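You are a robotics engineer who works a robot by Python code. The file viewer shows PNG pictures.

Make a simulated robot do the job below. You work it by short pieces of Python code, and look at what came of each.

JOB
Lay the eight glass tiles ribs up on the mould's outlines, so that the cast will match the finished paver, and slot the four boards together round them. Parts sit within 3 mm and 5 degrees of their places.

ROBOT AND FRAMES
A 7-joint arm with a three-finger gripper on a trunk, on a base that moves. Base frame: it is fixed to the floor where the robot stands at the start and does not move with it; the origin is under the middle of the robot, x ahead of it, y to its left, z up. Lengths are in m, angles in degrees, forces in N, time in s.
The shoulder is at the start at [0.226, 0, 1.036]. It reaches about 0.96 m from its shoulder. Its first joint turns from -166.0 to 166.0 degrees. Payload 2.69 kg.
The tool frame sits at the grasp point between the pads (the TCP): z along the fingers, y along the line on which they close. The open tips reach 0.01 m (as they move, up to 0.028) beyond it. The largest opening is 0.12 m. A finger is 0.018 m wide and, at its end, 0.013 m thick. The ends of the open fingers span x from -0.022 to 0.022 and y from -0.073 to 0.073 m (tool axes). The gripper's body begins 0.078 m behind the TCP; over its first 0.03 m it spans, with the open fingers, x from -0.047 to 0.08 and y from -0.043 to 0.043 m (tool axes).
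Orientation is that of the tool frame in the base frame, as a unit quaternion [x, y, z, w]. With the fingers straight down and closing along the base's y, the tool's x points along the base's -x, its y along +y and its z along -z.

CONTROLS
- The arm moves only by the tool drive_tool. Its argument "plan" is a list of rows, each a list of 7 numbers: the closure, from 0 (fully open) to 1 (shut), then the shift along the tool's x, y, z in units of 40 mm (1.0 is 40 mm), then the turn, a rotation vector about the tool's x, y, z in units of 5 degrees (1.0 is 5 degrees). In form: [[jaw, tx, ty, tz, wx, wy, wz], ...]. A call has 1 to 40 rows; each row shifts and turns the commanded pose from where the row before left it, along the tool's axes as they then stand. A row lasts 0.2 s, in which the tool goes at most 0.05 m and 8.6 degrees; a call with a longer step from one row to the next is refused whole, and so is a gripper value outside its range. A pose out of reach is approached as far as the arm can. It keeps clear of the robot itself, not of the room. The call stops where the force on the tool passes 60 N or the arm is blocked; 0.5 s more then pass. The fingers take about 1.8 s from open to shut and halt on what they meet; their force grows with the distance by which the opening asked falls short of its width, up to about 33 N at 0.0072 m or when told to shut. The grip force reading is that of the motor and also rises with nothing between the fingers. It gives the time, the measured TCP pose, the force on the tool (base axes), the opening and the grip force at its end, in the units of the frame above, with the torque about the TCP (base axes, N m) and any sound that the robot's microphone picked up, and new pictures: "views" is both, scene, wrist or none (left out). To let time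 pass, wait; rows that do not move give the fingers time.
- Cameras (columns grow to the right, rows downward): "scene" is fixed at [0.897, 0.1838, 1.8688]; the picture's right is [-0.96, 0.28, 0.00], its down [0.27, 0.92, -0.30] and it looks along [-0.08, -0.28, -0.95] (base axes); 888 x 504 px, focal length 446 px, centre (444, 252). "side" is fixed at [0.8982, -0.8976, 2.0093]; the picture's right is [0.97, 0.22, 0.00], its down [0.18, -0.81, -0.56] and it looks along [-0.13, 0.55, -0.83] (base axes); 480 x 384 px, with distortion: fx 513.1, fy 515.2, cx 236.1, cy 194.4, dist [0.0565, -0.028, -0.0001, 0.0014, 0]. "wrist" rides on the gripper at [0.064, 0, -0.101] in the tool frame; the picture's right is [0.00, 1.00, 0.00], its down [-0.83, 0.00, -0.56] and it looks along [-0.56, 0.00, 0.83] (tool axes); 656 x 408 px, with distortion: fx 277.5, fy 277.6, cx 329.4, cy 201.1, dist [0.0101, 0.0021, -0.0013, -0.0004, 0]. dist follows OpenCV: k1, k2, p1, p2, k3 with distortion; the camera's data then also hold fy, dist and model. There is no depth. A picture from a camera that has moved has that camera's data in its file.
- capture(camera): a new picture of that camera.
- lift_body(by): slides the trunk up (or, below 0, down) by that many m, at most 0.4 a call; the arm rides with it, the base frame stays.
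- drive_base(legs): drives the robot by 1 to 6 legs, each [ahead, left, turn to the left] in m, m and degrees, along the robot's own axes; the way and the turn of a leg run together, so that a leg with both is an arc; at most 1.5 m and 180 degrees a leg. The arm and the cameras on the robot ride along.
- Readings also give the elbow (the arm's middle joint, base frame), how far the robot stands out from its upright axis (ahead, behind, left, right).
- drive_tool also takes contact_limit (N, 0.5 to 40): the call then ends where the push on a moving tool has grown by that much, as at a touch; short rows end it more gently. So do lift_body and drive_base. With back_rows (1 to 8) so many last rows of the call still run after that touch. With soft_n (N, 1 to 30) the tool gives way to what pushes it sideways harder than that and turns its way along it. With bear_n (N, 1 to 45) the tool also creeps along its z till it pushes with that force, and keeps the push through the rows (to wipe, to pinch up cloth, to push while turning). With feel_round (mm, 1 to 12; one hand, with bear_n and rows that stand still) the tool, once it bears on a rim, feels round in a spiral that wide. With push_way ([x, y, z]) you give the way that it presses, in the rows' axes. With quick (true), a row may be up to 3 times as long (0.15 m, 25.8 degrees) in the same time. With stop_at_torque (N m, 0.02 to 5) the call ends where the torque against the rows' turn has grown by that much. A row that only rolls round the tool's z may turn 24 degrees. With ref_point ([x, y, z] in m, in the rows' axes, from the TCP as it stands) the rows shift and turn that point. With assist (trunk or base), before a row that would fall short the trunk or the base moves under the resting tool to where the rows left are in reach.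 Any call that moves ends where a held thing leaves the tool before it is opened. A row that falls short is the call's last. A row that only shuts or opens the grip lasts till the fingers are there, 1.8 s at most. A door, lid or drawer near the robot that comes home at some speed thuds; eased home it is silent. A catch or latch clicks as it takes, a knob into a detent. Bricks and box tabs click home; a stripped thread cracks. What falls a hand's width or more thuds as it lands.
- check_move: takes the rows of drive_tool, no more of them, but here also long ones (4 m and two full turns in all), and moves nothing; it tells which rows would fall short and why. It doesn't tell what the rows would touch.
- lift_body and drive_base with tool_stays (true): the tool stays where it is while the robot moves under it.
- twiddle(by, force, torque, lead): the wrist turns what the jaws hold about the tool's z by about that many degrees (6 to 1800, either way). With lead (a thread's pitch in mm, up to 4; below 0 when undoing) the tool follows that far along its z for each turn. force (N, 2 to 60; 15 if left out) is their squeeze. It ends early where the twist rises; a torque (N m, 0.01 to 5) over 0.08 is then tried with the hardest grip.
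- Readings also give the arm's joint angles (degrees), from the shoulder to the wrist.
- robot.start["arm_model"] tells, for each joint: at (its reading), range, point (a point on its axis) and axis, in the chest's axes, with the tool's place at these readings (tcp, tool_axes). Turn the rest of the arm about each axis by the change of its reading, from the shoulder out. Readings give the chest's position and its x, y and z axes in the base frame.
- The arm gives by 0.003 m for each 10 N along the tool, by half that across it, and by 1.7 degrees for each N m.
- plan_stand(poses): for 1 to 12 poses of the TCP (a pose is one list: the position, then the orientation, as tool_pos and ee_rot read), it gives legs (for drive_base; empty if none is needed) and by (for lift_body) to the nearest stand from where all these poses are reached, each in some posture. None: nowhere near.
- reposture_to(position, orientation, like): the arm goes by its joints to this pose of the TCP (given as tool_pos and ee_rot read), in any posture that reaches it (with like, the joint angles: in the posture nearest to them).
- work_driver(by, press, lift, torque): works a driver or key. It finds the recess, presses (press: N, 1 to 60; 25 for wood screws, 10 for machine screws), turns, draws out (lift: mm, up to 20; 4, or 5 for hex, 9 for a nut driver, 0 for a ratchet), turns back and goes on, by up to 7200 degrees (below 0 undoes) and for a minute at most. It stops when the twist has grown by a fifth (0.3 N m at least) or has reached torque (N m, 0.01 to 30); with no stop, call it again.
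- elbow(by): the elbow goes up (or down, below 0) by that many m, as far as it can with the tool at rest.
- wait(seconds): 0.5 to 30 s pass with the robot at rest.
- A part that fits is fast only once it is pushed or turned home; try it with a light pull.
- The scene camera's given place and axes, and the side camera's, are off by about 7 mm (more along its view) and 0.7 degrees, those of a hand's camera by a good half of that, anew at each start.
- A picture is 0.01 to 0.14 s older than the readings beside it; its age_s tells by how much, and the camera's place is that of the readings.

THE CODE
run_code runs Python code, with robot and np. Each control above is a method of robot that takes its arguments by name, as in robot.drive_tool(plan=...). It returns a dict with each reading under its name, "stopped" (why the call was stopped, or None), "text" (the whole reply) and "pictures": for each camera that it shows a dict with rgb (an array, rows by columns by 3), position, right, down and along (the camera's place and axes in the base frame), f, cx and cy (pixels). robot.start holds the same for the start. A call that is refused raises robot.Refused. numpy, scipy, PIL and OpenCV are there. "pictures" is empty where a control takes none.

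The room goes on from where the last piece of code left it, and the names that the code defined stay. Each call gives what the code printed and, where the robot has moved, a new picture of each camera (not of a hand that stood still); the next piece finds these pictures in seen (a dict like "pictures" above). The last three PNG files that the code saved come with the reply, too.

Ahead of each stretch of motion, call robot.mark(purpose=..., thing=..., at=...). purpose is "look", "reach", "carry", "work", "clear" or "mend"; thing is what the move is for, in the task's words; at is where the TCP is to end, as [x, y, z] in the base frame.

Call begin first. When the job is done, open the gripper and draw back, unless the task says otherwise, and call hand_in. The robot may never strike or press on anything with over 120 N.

Request:
begin()

```text
The code runs in /workdir/runs/start0.
clock: 0.0
tool_pos: [0.4977, -0.3338, 1.1242]
ee_rot: [0.0, 1.0, 0.0, 0.001]
contact_force: [-0.3, -0.6, 0.0]
ft_torque: [-0.01, -0.01, 0.03]
gripper_width: 0.1202
finger_force: 0.0
joint angles: [-4.3, 116.5, 63.1, 95.1, 59.0, 111.3, 76.8]
elbow: [0.5442, -0.0109, 1.2091]
trunk travel left (down, up): [-0.613, 0.0]
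robot x, y, heading: [-0.0006, -0.0023, -0.1]
stands out: [0.613, 0.306, 0.306, 0.416]
chest position: [0.1248, -0.0004, 1.0361]
chest axes: [[1.0, 0.0, 0.0], [0.0, 1.0, 0.0], [0.0, 0.0, 1.0]]
at 0 s; pictures: scene, wrist, side
```

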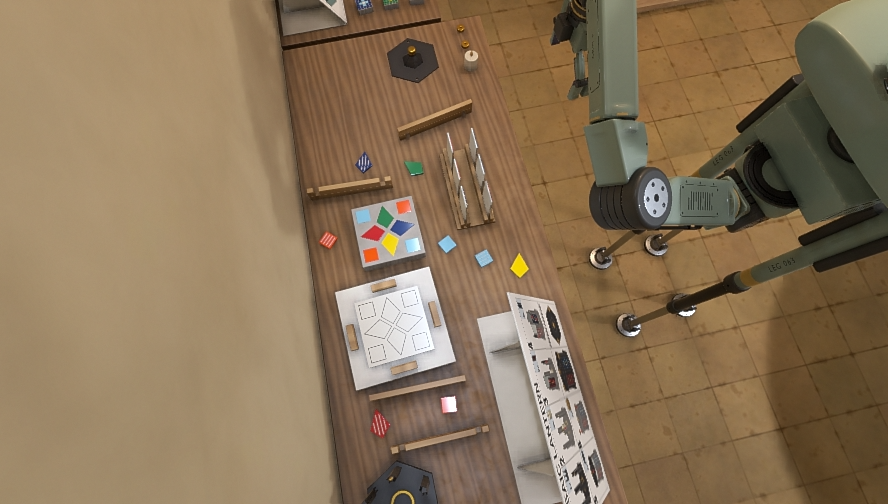

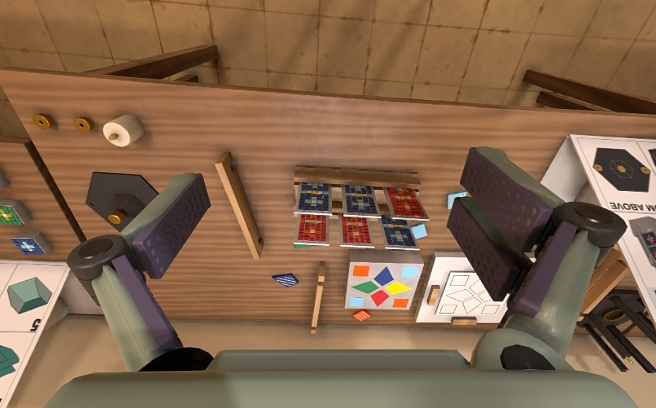

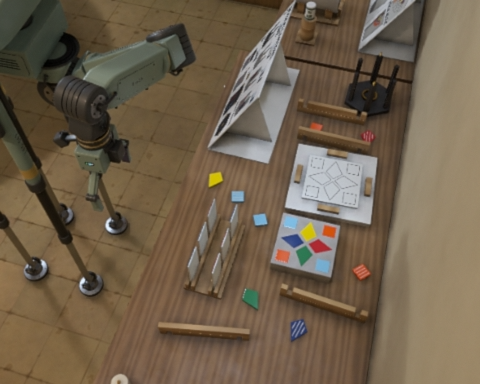

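```python
from PIL import Image
import cv2, json
S=robot.start
print(S.keys())
for k,v in S['pictures'].items():
    print(k,{a:(b if a!='rgb' else b.shape) for a,b in v.items()})
print(S['arm_model'])
def crop(img,box,s,name):
    im=Image.fromarray(img).crop(box); im=im.resize((im.width*s,im.height*s),Image.BICUBIC); im.save(name)
crop(S['pictures']['scene']['rgb'],(290,90,550,290),5,'a.png')
crop(S['pictures']['scene']['rgb'],(310,250,550,470),5,'b.png')
crop(S['pictures']['side']['rgb'],(150,70,410,360),4,'c.png')
```

```text
dict_keys(['stopped', 'text', 'clock', 'tool_pos', 'ee_rot', 'contact_force', 'ft_torque', 'gripper_width', 'finger_force', 'joint angles', 'elbow', 'trunk travel left (down, up)', 'robot x, y, heading', 'stands out', 'chest position', 'chest axes', 'pictures', 'arm_model'])
scene {'position': array([0.897 , 0.1838, 1.8688]), 'right': array([-0.9588,  0.2841,  0.    ]), 'down': array([ 0.2713,  0.9157, -0.2965]), 'along': array([-0.0842, -0.2843, -0.955 ]), 'f': 446.3, 'cx': 444.0, 'cy': 252.0, 'age_s': 0.086, 'rgb': (504, 888, 3)}
wrist {'position': array([ 0.4336, -0.3362,  1.2261]), 'right': array([-0.0037,  1.    , -0.0014]), 'down': array([0.8308, 0.0039, 0.5565]), 'along': array([ 0.5565,  0.0009, -0.8309]), 'f': 277.5, 'cx': 329.4, 'cy': 201.1, 'fy': 277.6, 'dist': array([ 0.0101,  0.0021, -0.0013, -0.0004,  0.    ]), 'model': 'radial', 'age_s': 0.028, 'rgb': (408, 656, 3)}
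side {'position': array([ 0.8982, -0.8976,  2.0093]), 'right': array([0.975, 0.222, 0.   ]), 'down': array([ 0.1833, -0.8051, -0.5641]), 'along': array([-0.1253,  0.5501, -0.8257]), 'f': 513.1, 'cx': 236.1, 'cy': 194.4, 'fy': 515.2, 'dist': array([ 0.0565, -0.028 , -0.0001,  0.0014,  0.    ]), 'model': 'radial', 'age_s': 0.088, 'rgb': (384, 480, 3)}
{'at': [-4.31, 116.48, 63.13, 95.09, 58.98, 111.31, 76.79], 'range': [[-164.0, 164.0], [-66.0, 124.0], [-147.0, 147.0], [2.0, 147.0], [-164.0, 164.0], [-115.0, 115.0], [-172.0, 172.0]], 'point': [[0.1, 0.0, 0.1], [0.1, 0.0, 0.0], [0.1964, 0.0073, 0.0482], [0.4166, -0.0077, 0.1748], [0.423, -0.1127, 0.2336], [0.371, -0.3347, 0.3226], [0.371, -0.3347, 0.2526]], 'axis': [[0.0, 0.0, -1.0], [0.0751, -0.9972, 0.0], [0.8925, 0.0672, 0.4459], [0.4306, -0.4209, -0.7984], [-0.2126, -0.907, 0.3635], [0.9736, -0.2282, 0.0], [0.0, -0.0001, -1.0]], 'slides': [False, False, False, False, False, False, False], 'tcp': [0.371, -0.3347, 0.0872], 'tool_axes': [[-1.0, -0.0002, 0.0], [-0.0002, 1.0, -0.0001], [0.0, -0.0001, -1.0]]}
at 0 s; pictures: a.png, b.png, c.png
```

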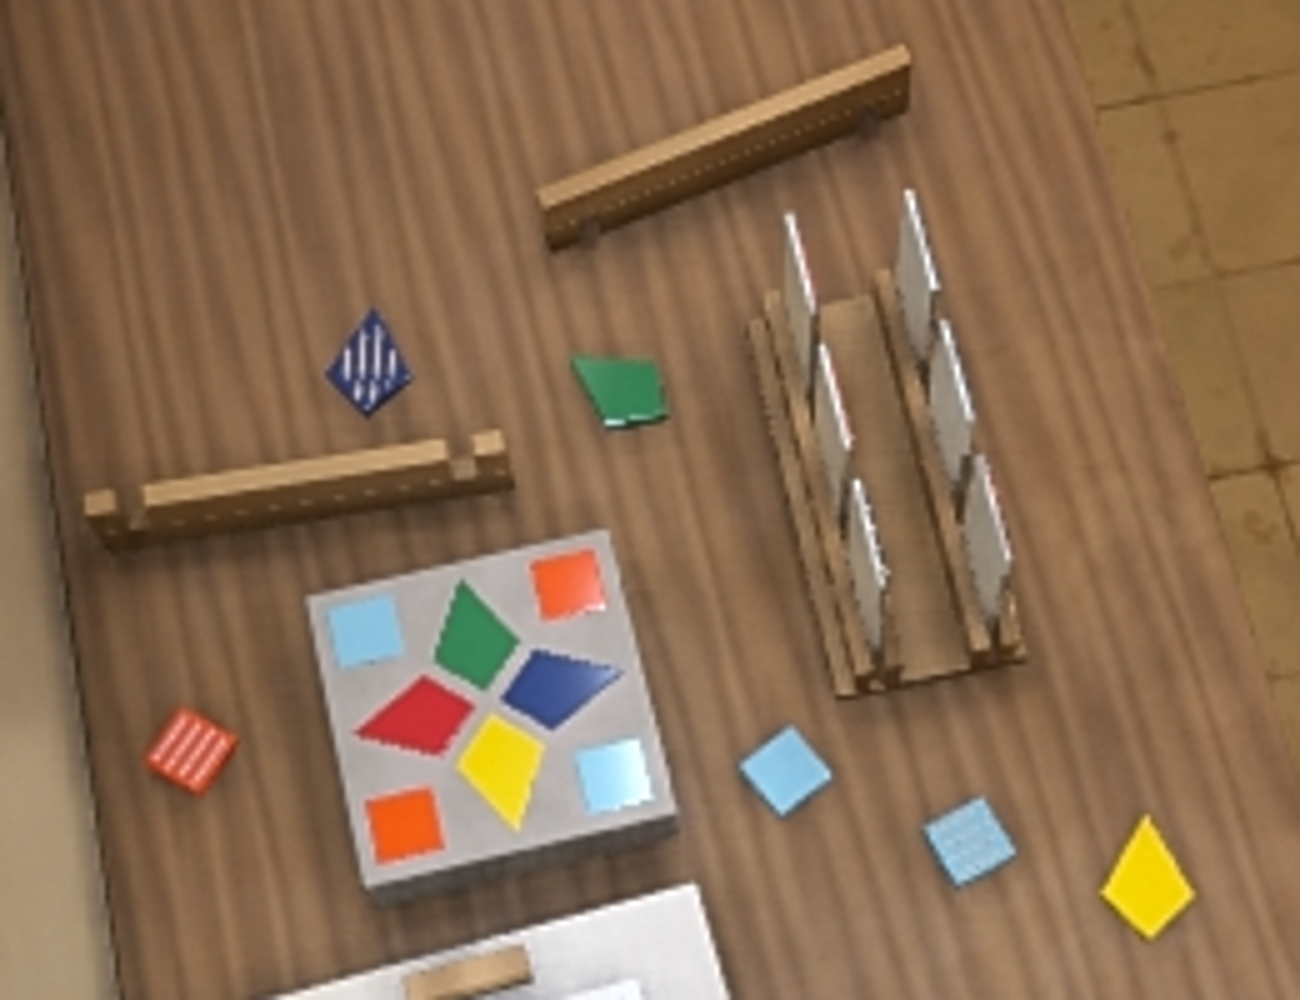

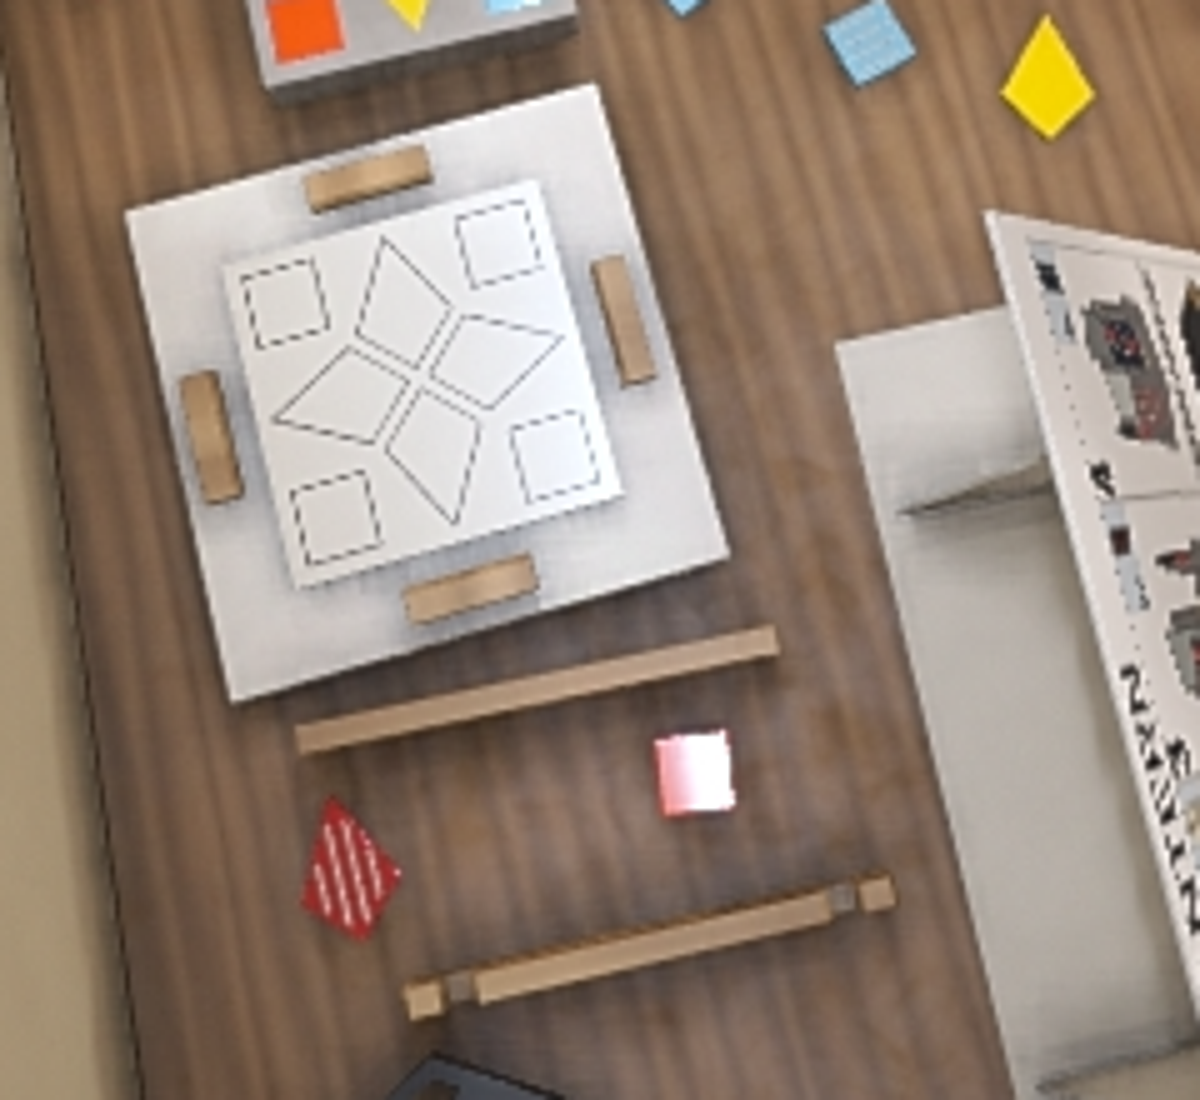

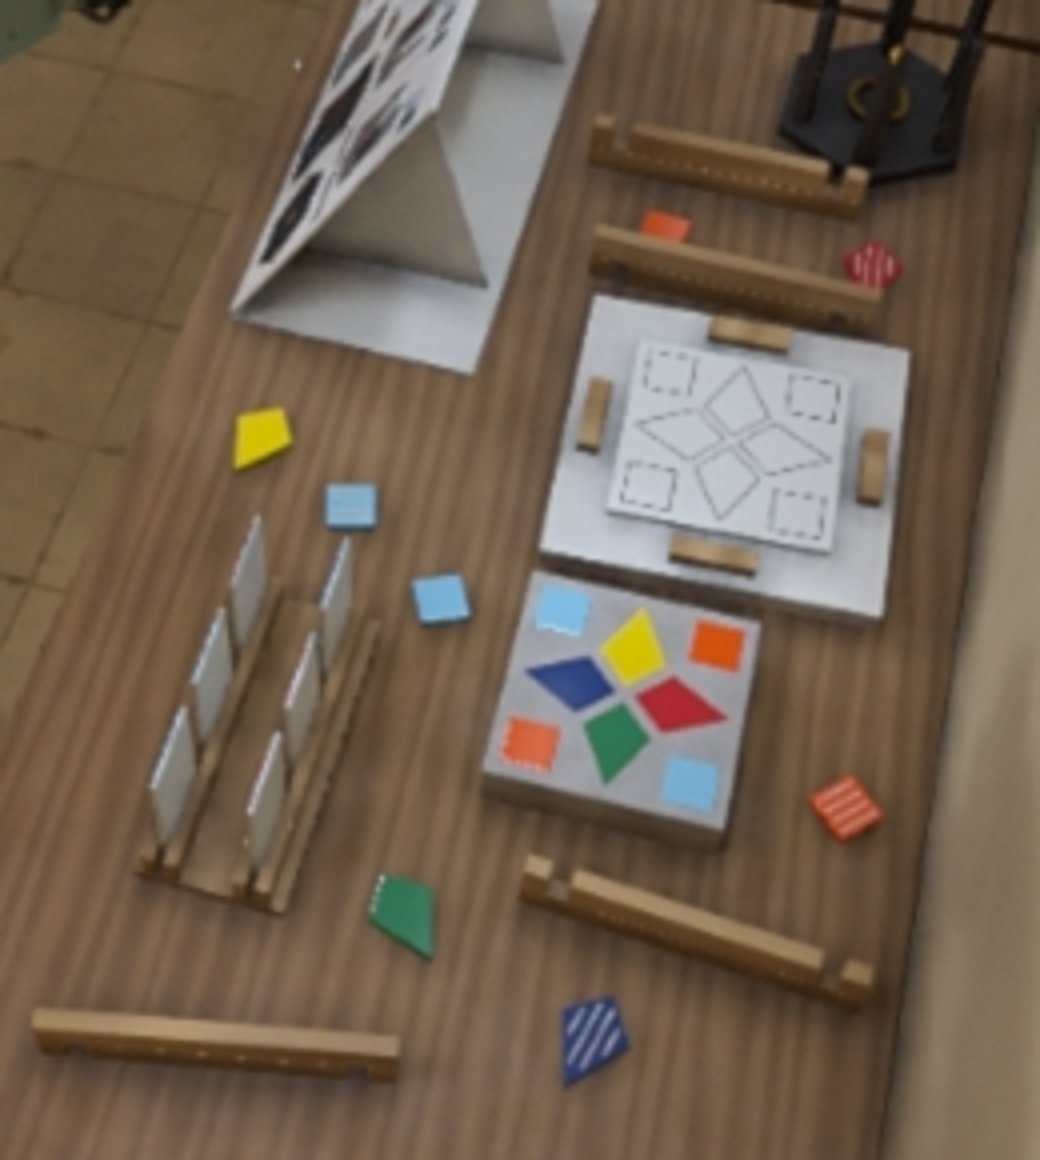

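```python
from scipy.spatial.transform import Rotation as Rot
from scipy.optimize import least_squares
np.set_printoptions(precision=4,suppress=True,linewidth=160)
def Kd(c):
    K=np.array([[c['f'],0,c['cx']],[0,c.get('fy',c['f']),c['cy']],[0,0,1.]]); d=np.array(c.get('dist',np.zeros(5)),float); return K,d
def Rc(c):
    R=np.array([c['right'],c['down'],c['along']],float).T
    u,s,vt=np.linalg.svd(R); return u@vt
def ray(c,uv):
    K,d=Kd(c); p=cv2.undistortPoints(np.array(uv,float).reshape(-1,1,2),K,d).reshape(-1,2)
    r=np.c_[p,np.ones(len(p))]@Rc(c).T
    return r/np.linalg.norm(r,axis=1)[:,None]
def onz(c,uv,z):
    r=ray(c,uv); o=np.array(c['position']); t=(z-o[2])/r[:,2]; return o+r*t[:,None]
def proj(c,P):
    K,d=Kd(c); Q=(np.array(P,float).reshape(-1,3)-c['position'])@Rc(c)
    return cv2.projectPoints(Q,np.zeros(3),np.zeros(3),K,d)[0].reshape(-1,2)
def tri(obs):
    A=np.zeros((3,3));b=np.zeros(3)
    for c,uv in obs:
        r=ray(c,[uv])[0];M=np.eye(3)-np.outer(r,r);A+=M;b+=M@c['position']
    P=np.linalg.solve(A,b)
    return P,[np.round(proj(c,P)[0]-uv,1) for c,uv in obs]
P0=S['pictures']; sc,sd,wr=P0['scene'],P0['side'],P0['wrist']
A=lambda x,y:np.array([290+x/5-.5,90+y/5-.5]);B=lambda x,y:np.array([310+x/5-.5,250+y/5-.5]);C=lambda x,y:np.array([150+x/4-.5,70+y/4-.5])
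pairs={'base -x-y':(B(596,85),C(541,550)),'base +x-y':(B(125,213),C(884,612)),'base +x+y':(B(233,702),C(910,351)),'base -x+y':(B(729,556),C(595,296)),
'pad -x-y':(B(538,180),C(609,508)),'pad+x-y':(B(224,266),C(832,548)),'pad+x+y':(B(298,586),C(851,375)),'pad-x+y':(B(622,493),C(640,341)),
'centre':(B(419,379),C(732,441)),
'pav-x-y':(A(607,531),C(484,768)),'pav+x-y':(A(307,598),C(724,826)),'pav+x+y':(A(366,886),C(761,622)),'pav-x+y':(A(676,814),C(534,572)),
'yel':(A(1148,880),C(262,434)),'lb1':(A(969,841),C(351,504)),'lb2':(A(786,770),C(441,597)),'or':(A(192,750),C(847,806)),'blue':(A(369,365),C(594,1036)),'green':(A(622,388),C(406,912)),'red':(B(351,872),C(873,264)),
'b1a':(A(906,52),C(35,1018)),'b1b':(A(540,198),C(397,1046)),'b2a':(A(502,441),C(526,866)),'b2b':(A(86,506),C(870,976)),
'b3a':(B(776,641),C(596,231)),'b3b':(B(298,741),C(880,295)),'b4a':(B(894,891),C(595,120)),'b4b':(B(406,1002),C(866,176)),
'sign top':(B(988,211),C(437,110)),'sign foot':(B(836,346),C(474,373))}
for k,(a,b) in pairs.items():
    print(k,*tri([(sc,a),(sd,b)]))
crop(wr['rgb'],(200,130,520,350),4,'a.png')
```

```text
base -x-y [ 0.8538 -0.1073  0.8063] [array([-1.4,  0.4]), array([-1.3, -0.3])]
base +x-y [ 1.0891 -0.1089  0.8116] [array([-1.3,  0.3]), array([-1.2, -0.1])]
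base +x+y [1.0911 0.1257 0.8067] [array([-1.2,  0.4]), array([-1., -0.])]
base -x+y [0.8558 0.1278 0.8062] [array([-1.1,  0.3]), array([-0.9, -0.2])]
pad -x-y [ 0.8944 -0.0673  0.8141] [array([-1.6,  0.4]), array([-1.4, -0.3])]
pad+x-y [ 1.049  -0.0688  0.8171] [array([-1.6,  0.4]), array([-1.4, -0.1])]
pad+x+y [1.0493 0.0852 0.8169] [array([-1.3,  0.4]), array([-1. , -0.1])]
pad-x+y [0.8954 0.0868 0.8126] [array([-1.1,  0.3]), array([-0.9, -0.2])]
centre [0.9725 0.0092 0.8142] [array([-1.1,  0.3]), array([-1. , -0.1])]
pav-x-y [ 0.847  -0.2932  0.8287] [array([-1.4,  0.4]), array([-1.4, -0.3])]
pav+x-y [ 1.0009 -0.3001  0.8302] [array([-1.3,  0.3]), array([-1.4, -0.2])]
pav+x+y [ 1.0074 -0.146   0.8287] [array([-1.3,  0.3]), array([-1.3, -0.2])]
pav-x+y [ 0.8535 -0.1391  0.8265] [array([-1.2,  0.3]), array([-1.1, -0.2])]
yel [ 0.6376 -0.0479  0.7989] [array([-1.5,  0.5]), array([-1.3, -0.5])]
lb1 [ 0.7154 -0.0928  0.7974] [array([-1.1,  0.3]), array([-1. , -0.3])]
lb2 [ 0.7929 -0.1548  0.7973] [array([-1.3,  0.4]), array([-1.2, -0.3])]
or [ 1.0792 -0.2512  0.7964] [array([-1.4,  0.3]), array([-1.4, -0.2])]
blue [ 0.9429 -0.4382  0.7963] [array([-1.6,  0.4]), array([-1.7, -0.4])]
green [ 0.8161 -0.386   0.7966] [array([-1.4,  0.4]), array([-1.5, -0.4])]
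red [1.0584 0.2113 0.7995] [array([-1.3,  0.4]), array([-1. , -0.1])]
b1a [ 0.6188 -0.5155  0.8372] [array([-1.5,  0.6]), array([-1.8, -0.6])]
b1b [ 0.8308 -0.485   0.8367] [array([-1.3,  0.4]), array([-1.5, -0.4])]
b2a [ 0.8852 -0.3553  0.8326] [array([-1.2,  0.3]), array([-1.3, -0.3])]
b2b [ 1.0965 -0.3794  0.8341] [array([-1.2,  0.2]), array([-1.3, -0.2])]
b3a [0.8473 0.1706 0.8306] [array([-1.1,  0.3]), array([-0.8, -0.2])]
b3b [1.062  0.1513 0.8333] [array([-1. ,  0.3]), array([-0.8, -0. ])]
b4a [0.8288 0.2848 0.8313] [array([-0.9,  0.3]), array([-0.6, -0.1])]
b4b [1.0421 0.2674 0.8345] [array([-0.8,  0.3]), array([-0.6, -0. ])]
sign top [0.7387 0.0487 1.0538] [array([-2.1,  0.6]), array([-1.5, -0.5])]
sign foot [0.7777 0.0472 0.7911] [array([-1.4,  0.4]), array([-1.1, -0.3])]
at 0 s; pictures: a.png
```

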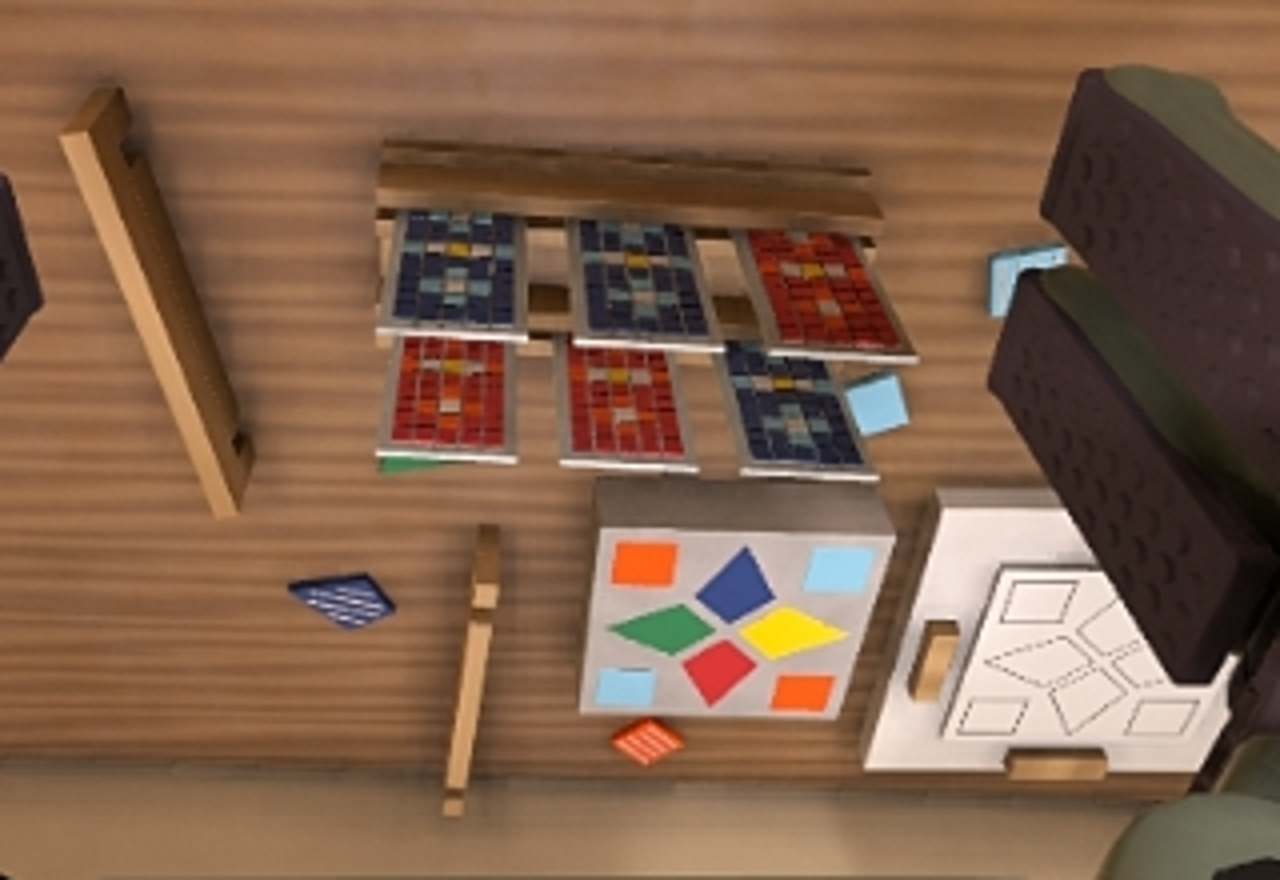

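```python
def rect(c,x0,x1,y0,y1,z,ppm,name=None,grid=0.05):
    # picture: up = +x, left = +y
    W=int((y1-y0)*ppm);H=int((x1-x0)*ppm)
    yy=y1-(np.arange(W)+.5)/ppm; xx=x1-(np.arange(H)+.5)/ppm
    Y,X=np.meshgrid(yy,xx); P=np.stack([X,Y,np.full_like(X,z)],-1).reshape(-1,3)
    Q=(P-c['position'])@Rc(c); K,d=Kd(c)
    x=Q[:,0]/Q[:,2];y=Q[:,1]/Q[:,2];r2=x*x+y*y;k=1+d[0]*r2+d[1]*r2*r2+d[4]*r2**3
    u=K[0,0]*(x*k+2*d[2]*x*y+d[3]*(r2+2*x*x))+K[0,2];v=K[1,1]*(y*k+d[2]*(r2+2*y*y)+2*d[3]*x*y)+K[1,2]
    u[Q[:,2]<=0]=-10
    im=cv2.remap(c['rgb'],u.reshape(H,W).astype('f'),v.reshape(H,W).astype('f'),cv2.INTER_CUBIC)
    if grid:
        for g in np.arange(np.ceil(x0/grid)*grid,x1,grid):
            r=int((x1-g)*ppm); cv2.line(im,(0,r),(12,r),(255,255,255),1); cv2.putText(im,'%.3f'%g,(14,r+4),0,0.4,(255,255,255),1)
            for h in np.arange(np.ceil(y0/grid)*grid,y1,grid):
                cv2.circle(im,(int((y1-h)*ppm),r),1,(0,255,255),-1)
        for h in np.arange(np.ceil(y0/grid)*grid,y1,grid):
            q=int((y1-h)*ppm); cv2.putText(im,'%.2f'%h,(q-16,12),0,0.4,(255,255,255),1)
    if name: Image.fromarray(im).save(name)
    return im
rect(sc,0.45,1.25,-0.85,0.55,0.792,1100,'a.png');rect(sd,0.45,1.25,-0.85,0.55,0.792,1100,'b.png')
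crop(sc['rgb'],(500,0,888,400),3,'c.png')
down=[0,1,0,0]
print(robot.plan_stand(poses=[[1.08,-0.25,0.80]+down,[1.06,0.21,0.80]+down,[0.94,-0.44,0.80]+down,[0.64,-0.05,0.80]+down,[0.72,-0.5,0.82]+down,[0.94,0.28,0.82]+down,[1.06,0.0,0.9]+down]))
```

```text
{'stopped': None, 'text': 'legs: None\nby: None', 'legs': None, 'by': None, 'pictures': {}}
at 0 s; pictures: scene, wrist, side, a.png, b.png, c.png
```

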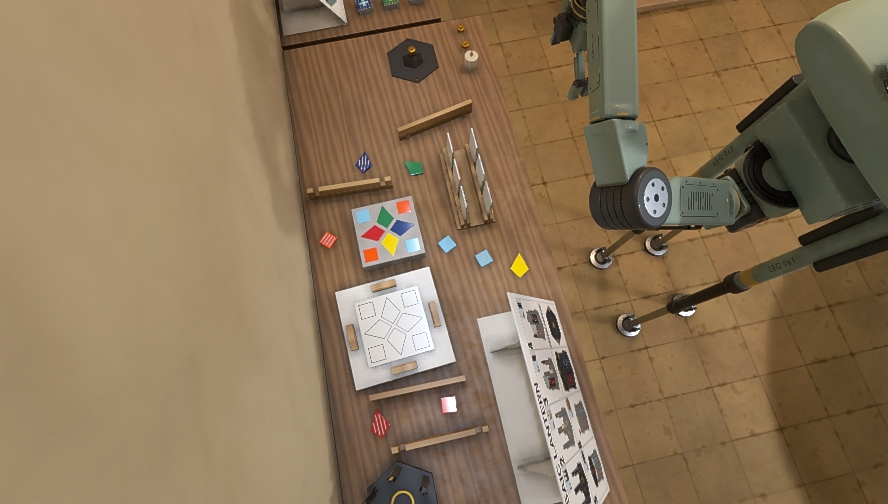

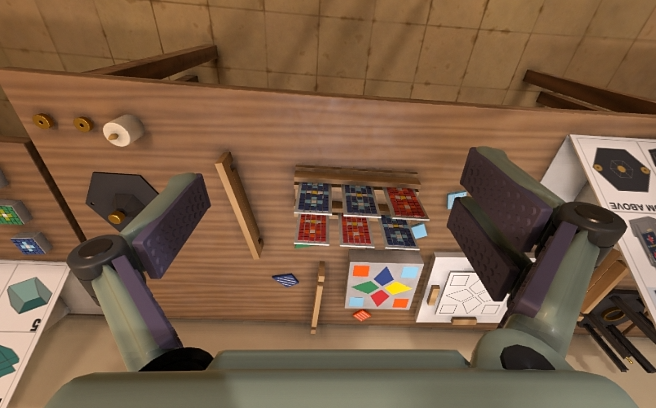

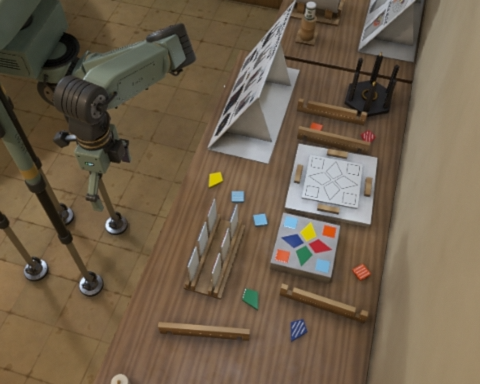

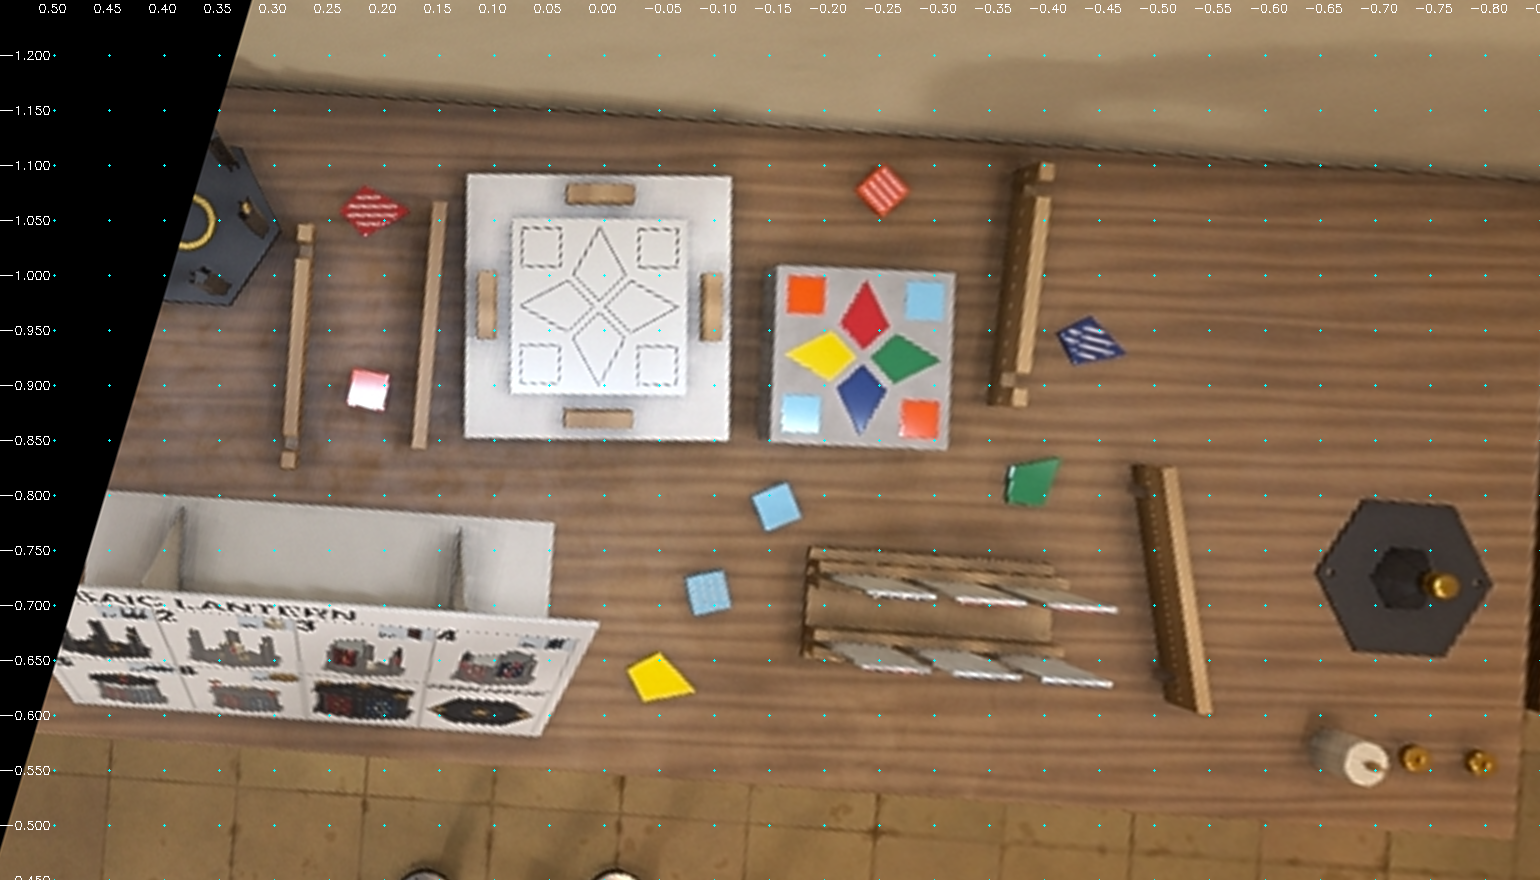

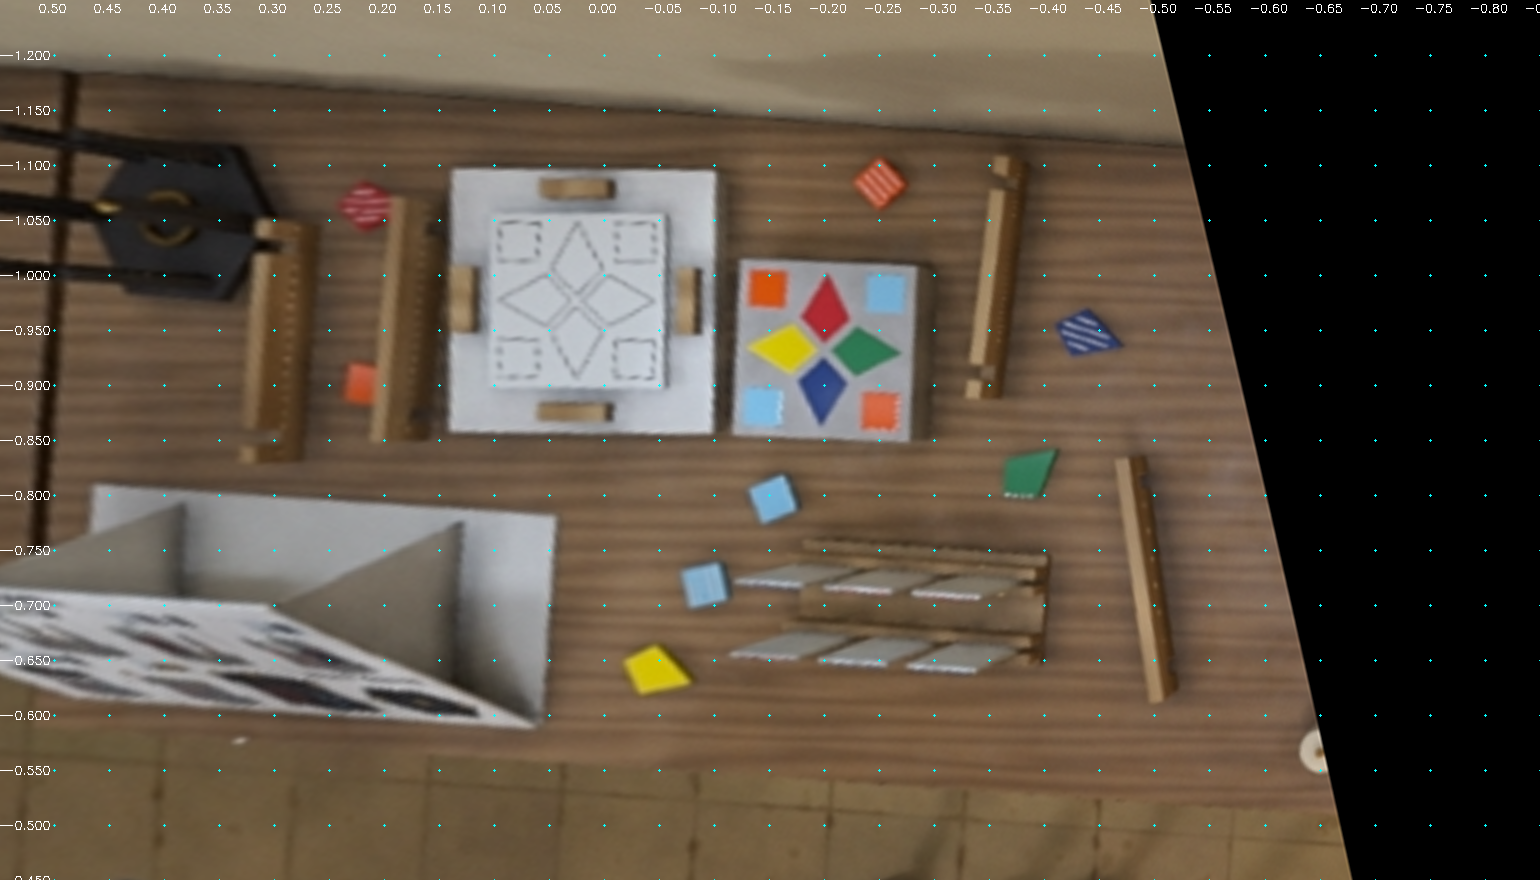

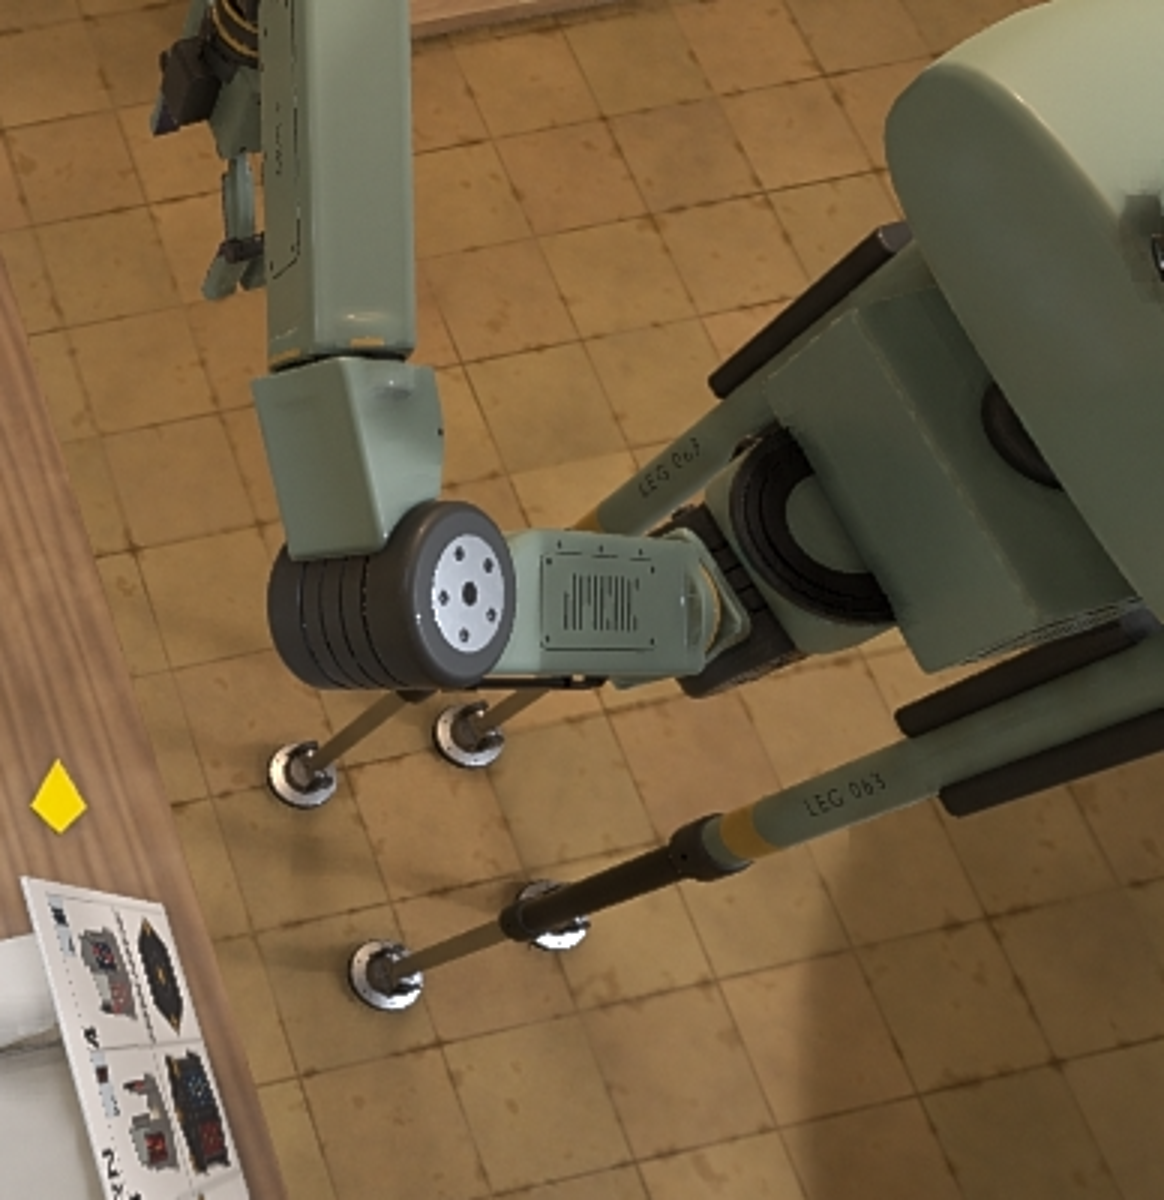

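```python
AM=S['arm_model']; q0=np.array(AM['at']); PT=np.array(AM['point']); AX=np.array(AM['axis']); AX/=np.linalg.norm(AX,axis=1)[:,None]
RNG=np.array(AM['range']); T0=np.array(AM['tcp']); R0=np.array(AM['tool_axes']).T
def fk(q,chest=np.array([0.1248,0,1.0361]),yaw=0):
    R=Rot.from_euler('z',yaw,degrees=True).as_matrix(); t=np.array(chest,float); pts=[];axs=[]
    for i in range(7):
        pts.append(R@PT[i]+t); axs.append(R@AX[i])
        Ri=Rot.from_rotvec(AX[i]*np.radians(q[i]-q0[i])).as_matrix()
        t=t+R@(PT[i]-Ri@PT[i]); R=R@Ri
    return R@T0+t,R@R0,np.array(pts),np.array(axs)
for q in [q0,np.zeros(7),[0,90,0,0,0,0,0]]:
    p,R,pts,axs=fk(np.array(q,float)); print(p);print(R);print(np.c_[pts,axs])
print('feet',onz(sc,[(600,257),(628,324),(655,244),(683,305)],0.02))
print('feet',onz(sd,[(115,224),(91,284),(62,215),(35,268)],0.02))
print('sign top',tri([(sc,B(988,211)),(sd,C(437,110))]), onz(sc,[(540,400),(562,500)],1.054))
print('wall',onz(sc,[(284,50),(300,170),(320,320),(342,500)],0.79), onz(wr,[(200,319),(300,322),(480,329)],0.79))
print('edge',onz(sc,[(481,17),(520,150),(560,290),(620,490)],0.79), onz(wr,[(10,69),(300,88),(600,110)],0.79))
print('rack',tri([(sc,A(790,214)),(wr,np.array([200+379/4,130+457/4]))]),tri([(sc,A(909,190)),(wr,np.array([200+379/4,130+330/4]))]))
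crop(sd['rgb'],(0,0,240,300),4,'a.png'); crop(wr['rgb'],(400,120,656,400),4,'b.png'); crop(wr['rgb'],(40,140,260,400),4,'c.png')
```

```text
[ 0.4958 -0.3347  1.1233]
[[-1.     -0.0002  0.    ]
 [-0.0002  1.     -0.0001]
 [ 0.     -0.0001 -1.    ]]
[[ 0.2248  0.      1.1361  0.      0.     -1.    ]
 [ 0.2248  0.      1.0361  0.0751 -0.9972  0.    ]
 [ 0.3212  0.0073  1.0843  0.8925  0.0672  0.4459]
 [ 0.5414 -0.0077  1.2109  0.4306 -0.4209 -0.7984]
 [ 0.5478 -0.1127  1.2697 -0.2126 -0.907   0.3635]
 [ 0.4958 -0.3347  1.3587  0.9736 -0.2282  0.    ]
 [ 0.4958 -0.3347  1.2887  0.     -0.0001 -1.    ]]
[ 0.2248 -0.      0.0807]
[[-1.      0.0002 -0.0001]
 [ 0.0002  1.     -0.    ]
 [ 0.0001 -0.     -1.    ]]
[[ 0.2248  0.      1.1361  0.      0.     -1.    ]
 [ 0.2248  0.      1.0361 -0.0001 -1.      0.    ]
 [ 0.2248  0.      0.9281  0.     -0.     -1.    ]
 [ 0.2601 -0.      0.6761  0.     -1.     -0.    ]
 [ 0.2249 -0.      0.5608 -0.0001  0.     -1.    ]
 [ 0.2248 -0.      0.3161 -0.     -1.     -0.    ]
 [ 0.2248 -0.      0.2461 -0.0001 -0.     -1.    ]]
[ 1.1802 -0.0001  1.0361]
[[-0.0001  0.0001  1.    ]
 [ 0.0001  1.     -0.0001]
 [-1.      0.0001 -0.0001]]
[[ 0.2248  0.      1.1361  0.      0.     -1.    ]
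 [ 0.2248  0.      1.0361 -0.0001 -1.      0.    ]
 [ 0.3328  0.      1.0361  1.     -0.0001  0.    ]
 [ 0.5848 -0.      1.0714 -0.0001 -1.      0.0001]
 [ 0.7001 -0.      1.0362  1.     -0.     -0.0001]
 [ 0.9448 -0.0001  1.0361 -0.0001 -1.      0.    ]
 [ 1.0148 -0.0001  1.0361  1.     -0.0001 -0.0001]]
feet [[ 0.0939 -0.1533  0.02  ]
 [ 0.0937  0.1479  0.02  ]
 [-0.1588 -0.1401  0.02  ]
 [-0.1587  0.1401  0.02  ]]
feet [[ 0.0998  0.1495  0.02  ]
 [ 0.1052 -0.1473  0.02  ]
 [-0.1509  0.1416  0.02  ]
 [-0.1533 -0.1299  0.02  ]]
sign top (array([0.7387, 0.0487, 1.0538]), [array([-2.1,  0.6]), array([-1.5, -0.5])]) [[0.7419 0.246  1.054 ]
 [0.761  0.4018 1.054 ]]
wall [[ 1.0767 -0.8684  0.79  ]
 [ 1.107  -0.4681  0.79  ]
 [ 1.1381 -0.0575  0.79  ]
 [ 1.1722  0.3376  0.79  ]] [[ 1.1014 -0.6751  0.79  ]
 [ 1.1144 -0.4127  0.79  ]
 [ 1.1426  0.0753  0.79  ]]
edge [[ 0.483  -0.8194  0.79  ]
 [ 0.5207 -0.3575  0.79  ]
 [ 0.5555  0.038   0.79  ]
 [ 0.5892  0.4901  0.79  ]] [[ 0.5039 -0.7881  0.79  ]
 [ 0.5242 -0.38    0.79  ]
 [ 0.5563  0.0788  0.79  ]]
rack (array([ 0.7182, -0.3881,  0.9182]), [array([0.2, 0.3]), array([-0.5,  0.3])]) (array([ 0.6588, -0.384 ,  0.9191]), [array([0.2, 0.3]), array([-0.5,  0.3])])
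at 0 s; pictures: a.png, b.png, c.png
```

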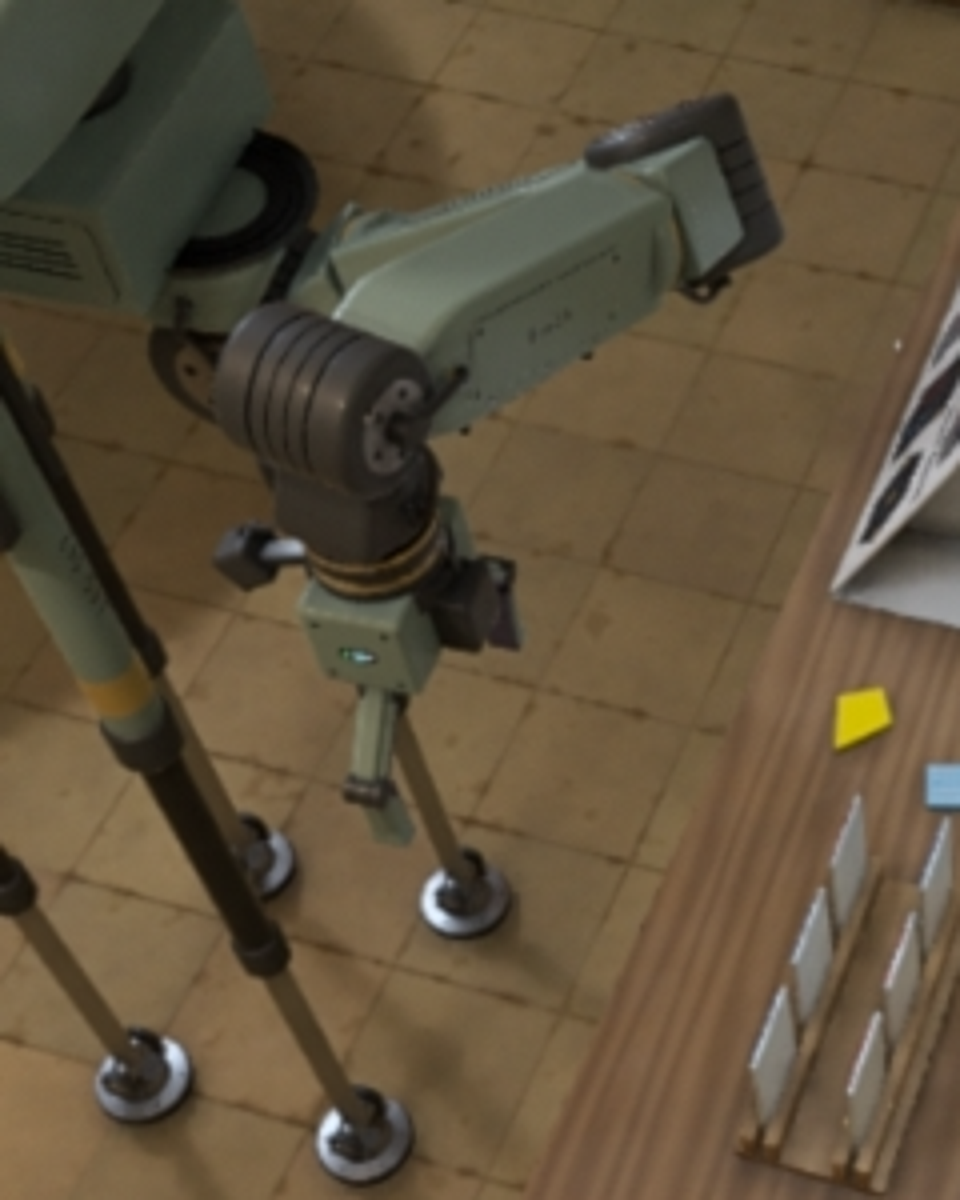

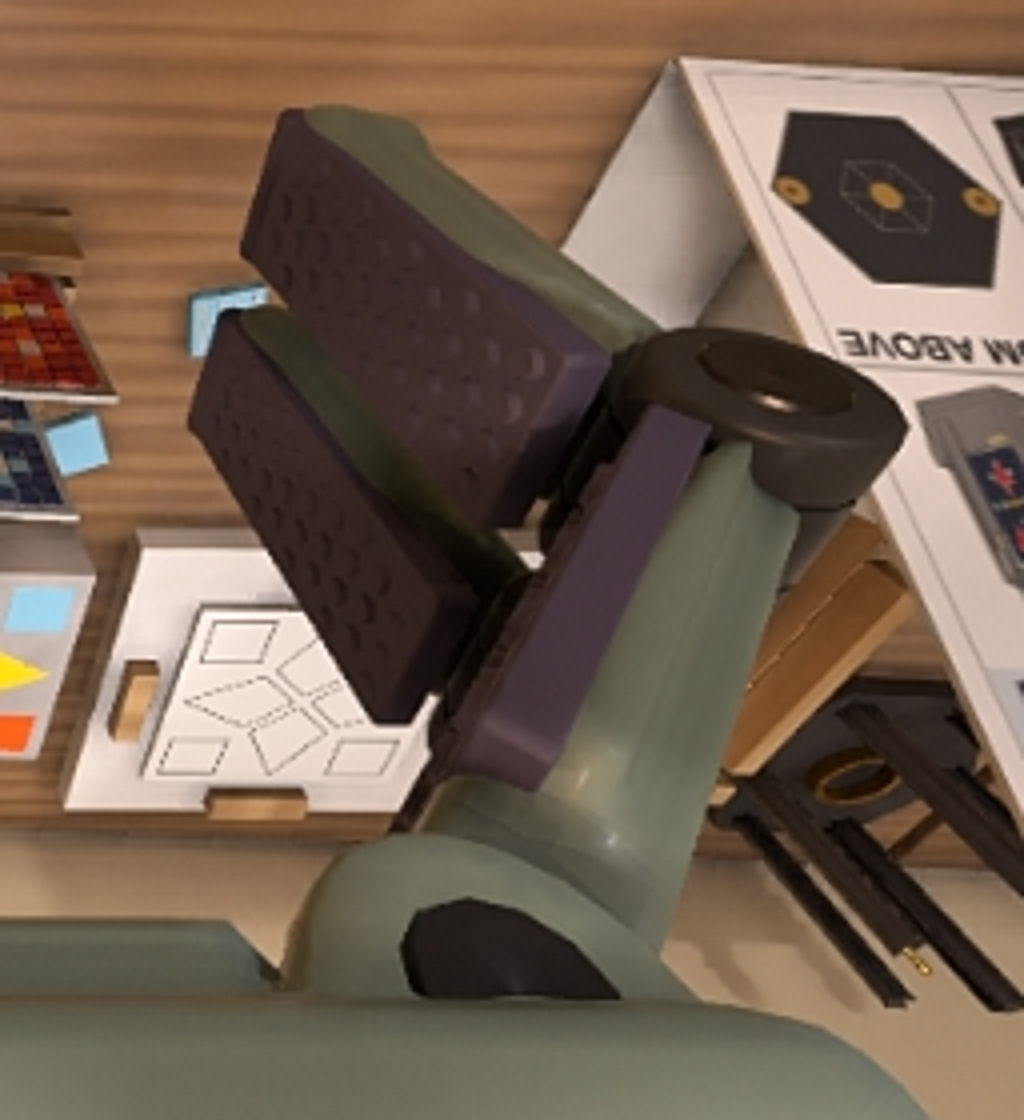

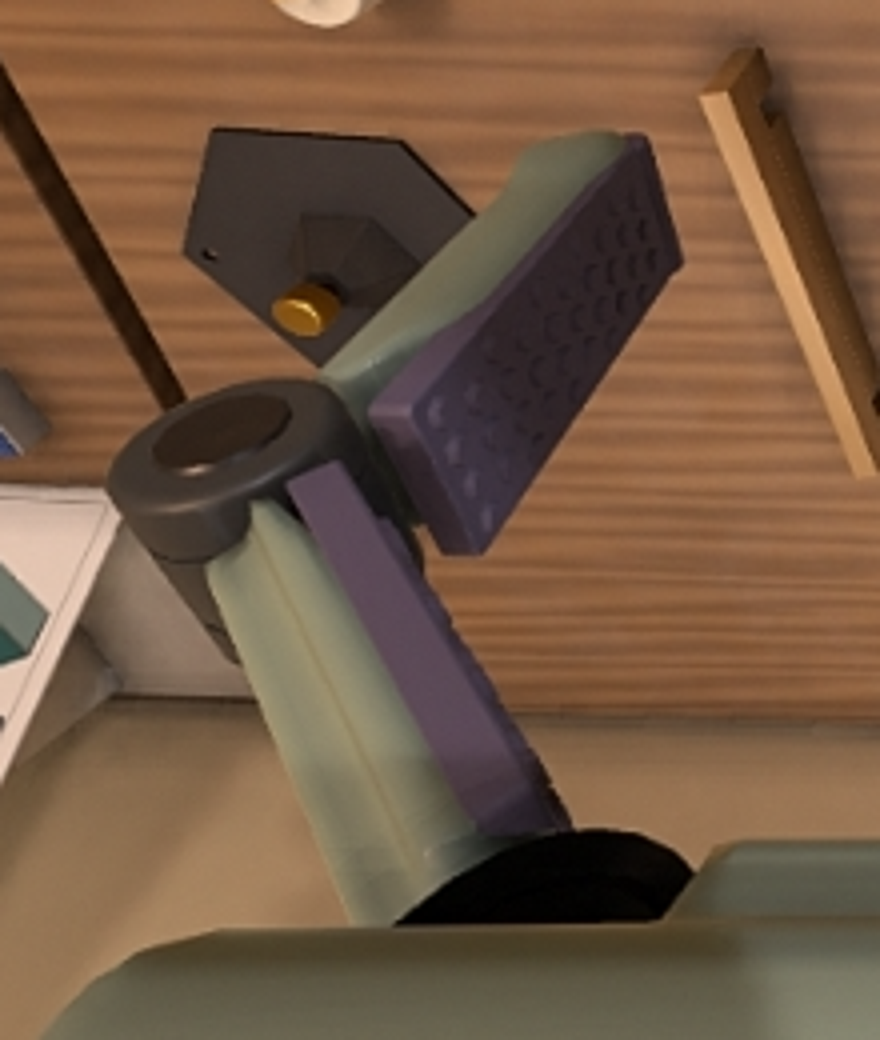

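```python
def pose(r): return np.array(r['tool_pos']),Rot.from_quat(r['ee_rot']).as_matrix()
p,R=pose(S)
def over(c,box,s,segs,name):
    im=np.array(Image.fromarray(c['rgb']).crop(box).resize(((box[2]-box[0])*s,(box[3]-box[1])*s),Image.BICUBIC))
    for P,col in segs:
        uv=(proj(c,P)+.5-box[:2])*s
        if len(uv)==1: cv2.circle(im,tuple(int(x) for x in uv[0]),3,col,-1)
        else: cv2.polylines(im,[(uv*8).astype(np.int32)],False,col,1,cv2.LINE_AA,3)
    if name: Image.fromarray(im).save(name)
    return im
def boxsegs(p,R,x0,x1,y0,y1,z,col):
    return [(np.array([[x0,y0,z],[x1,y0,z],[x1,y1,z],[x0,y1,z],[x0,y0,z]])@R.T+p,col)]
sg=boxsegs(p,R,-.047,.08,-.043,.043,-.078,(255,0,0))+boxsegs(p,R,-.047,.08,-.043,.043,-.108,(255,255,0))+boxsegs(p,R,-.022,.022,-.073,.073,.01,(0,255,255))+[(np.array([[0,0,0],[0,0,-.235]])@R.T+p,(0,255,0)),(np.array([[.064,0,-.101]])@R.T+p,(255,0,255))]+boxsegs(p,R,-.05,.05,-.05,.05,-.235,(0,0,255))
over(sd,(30,60,170,230),7,sg,'a.png'); over(sc,(530,0,660,130),8,sg,'b.png')
sg=[]
for x0,x1,y in [(-.009,.009,-.06),(.004,.022,.06),(-.022,-.004,.06)]:
    sg.append((np.array([[x0,y,-.03],[x0,y,.01],[x1,y,.01],[x1,y,-.03]])@R.T+p,(0,255,255)))
_=over(wr,(0,100,656,408),2,sg,'c.png')
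```

```text
at 0 s; pictures: a.png, b.png, c.png
```

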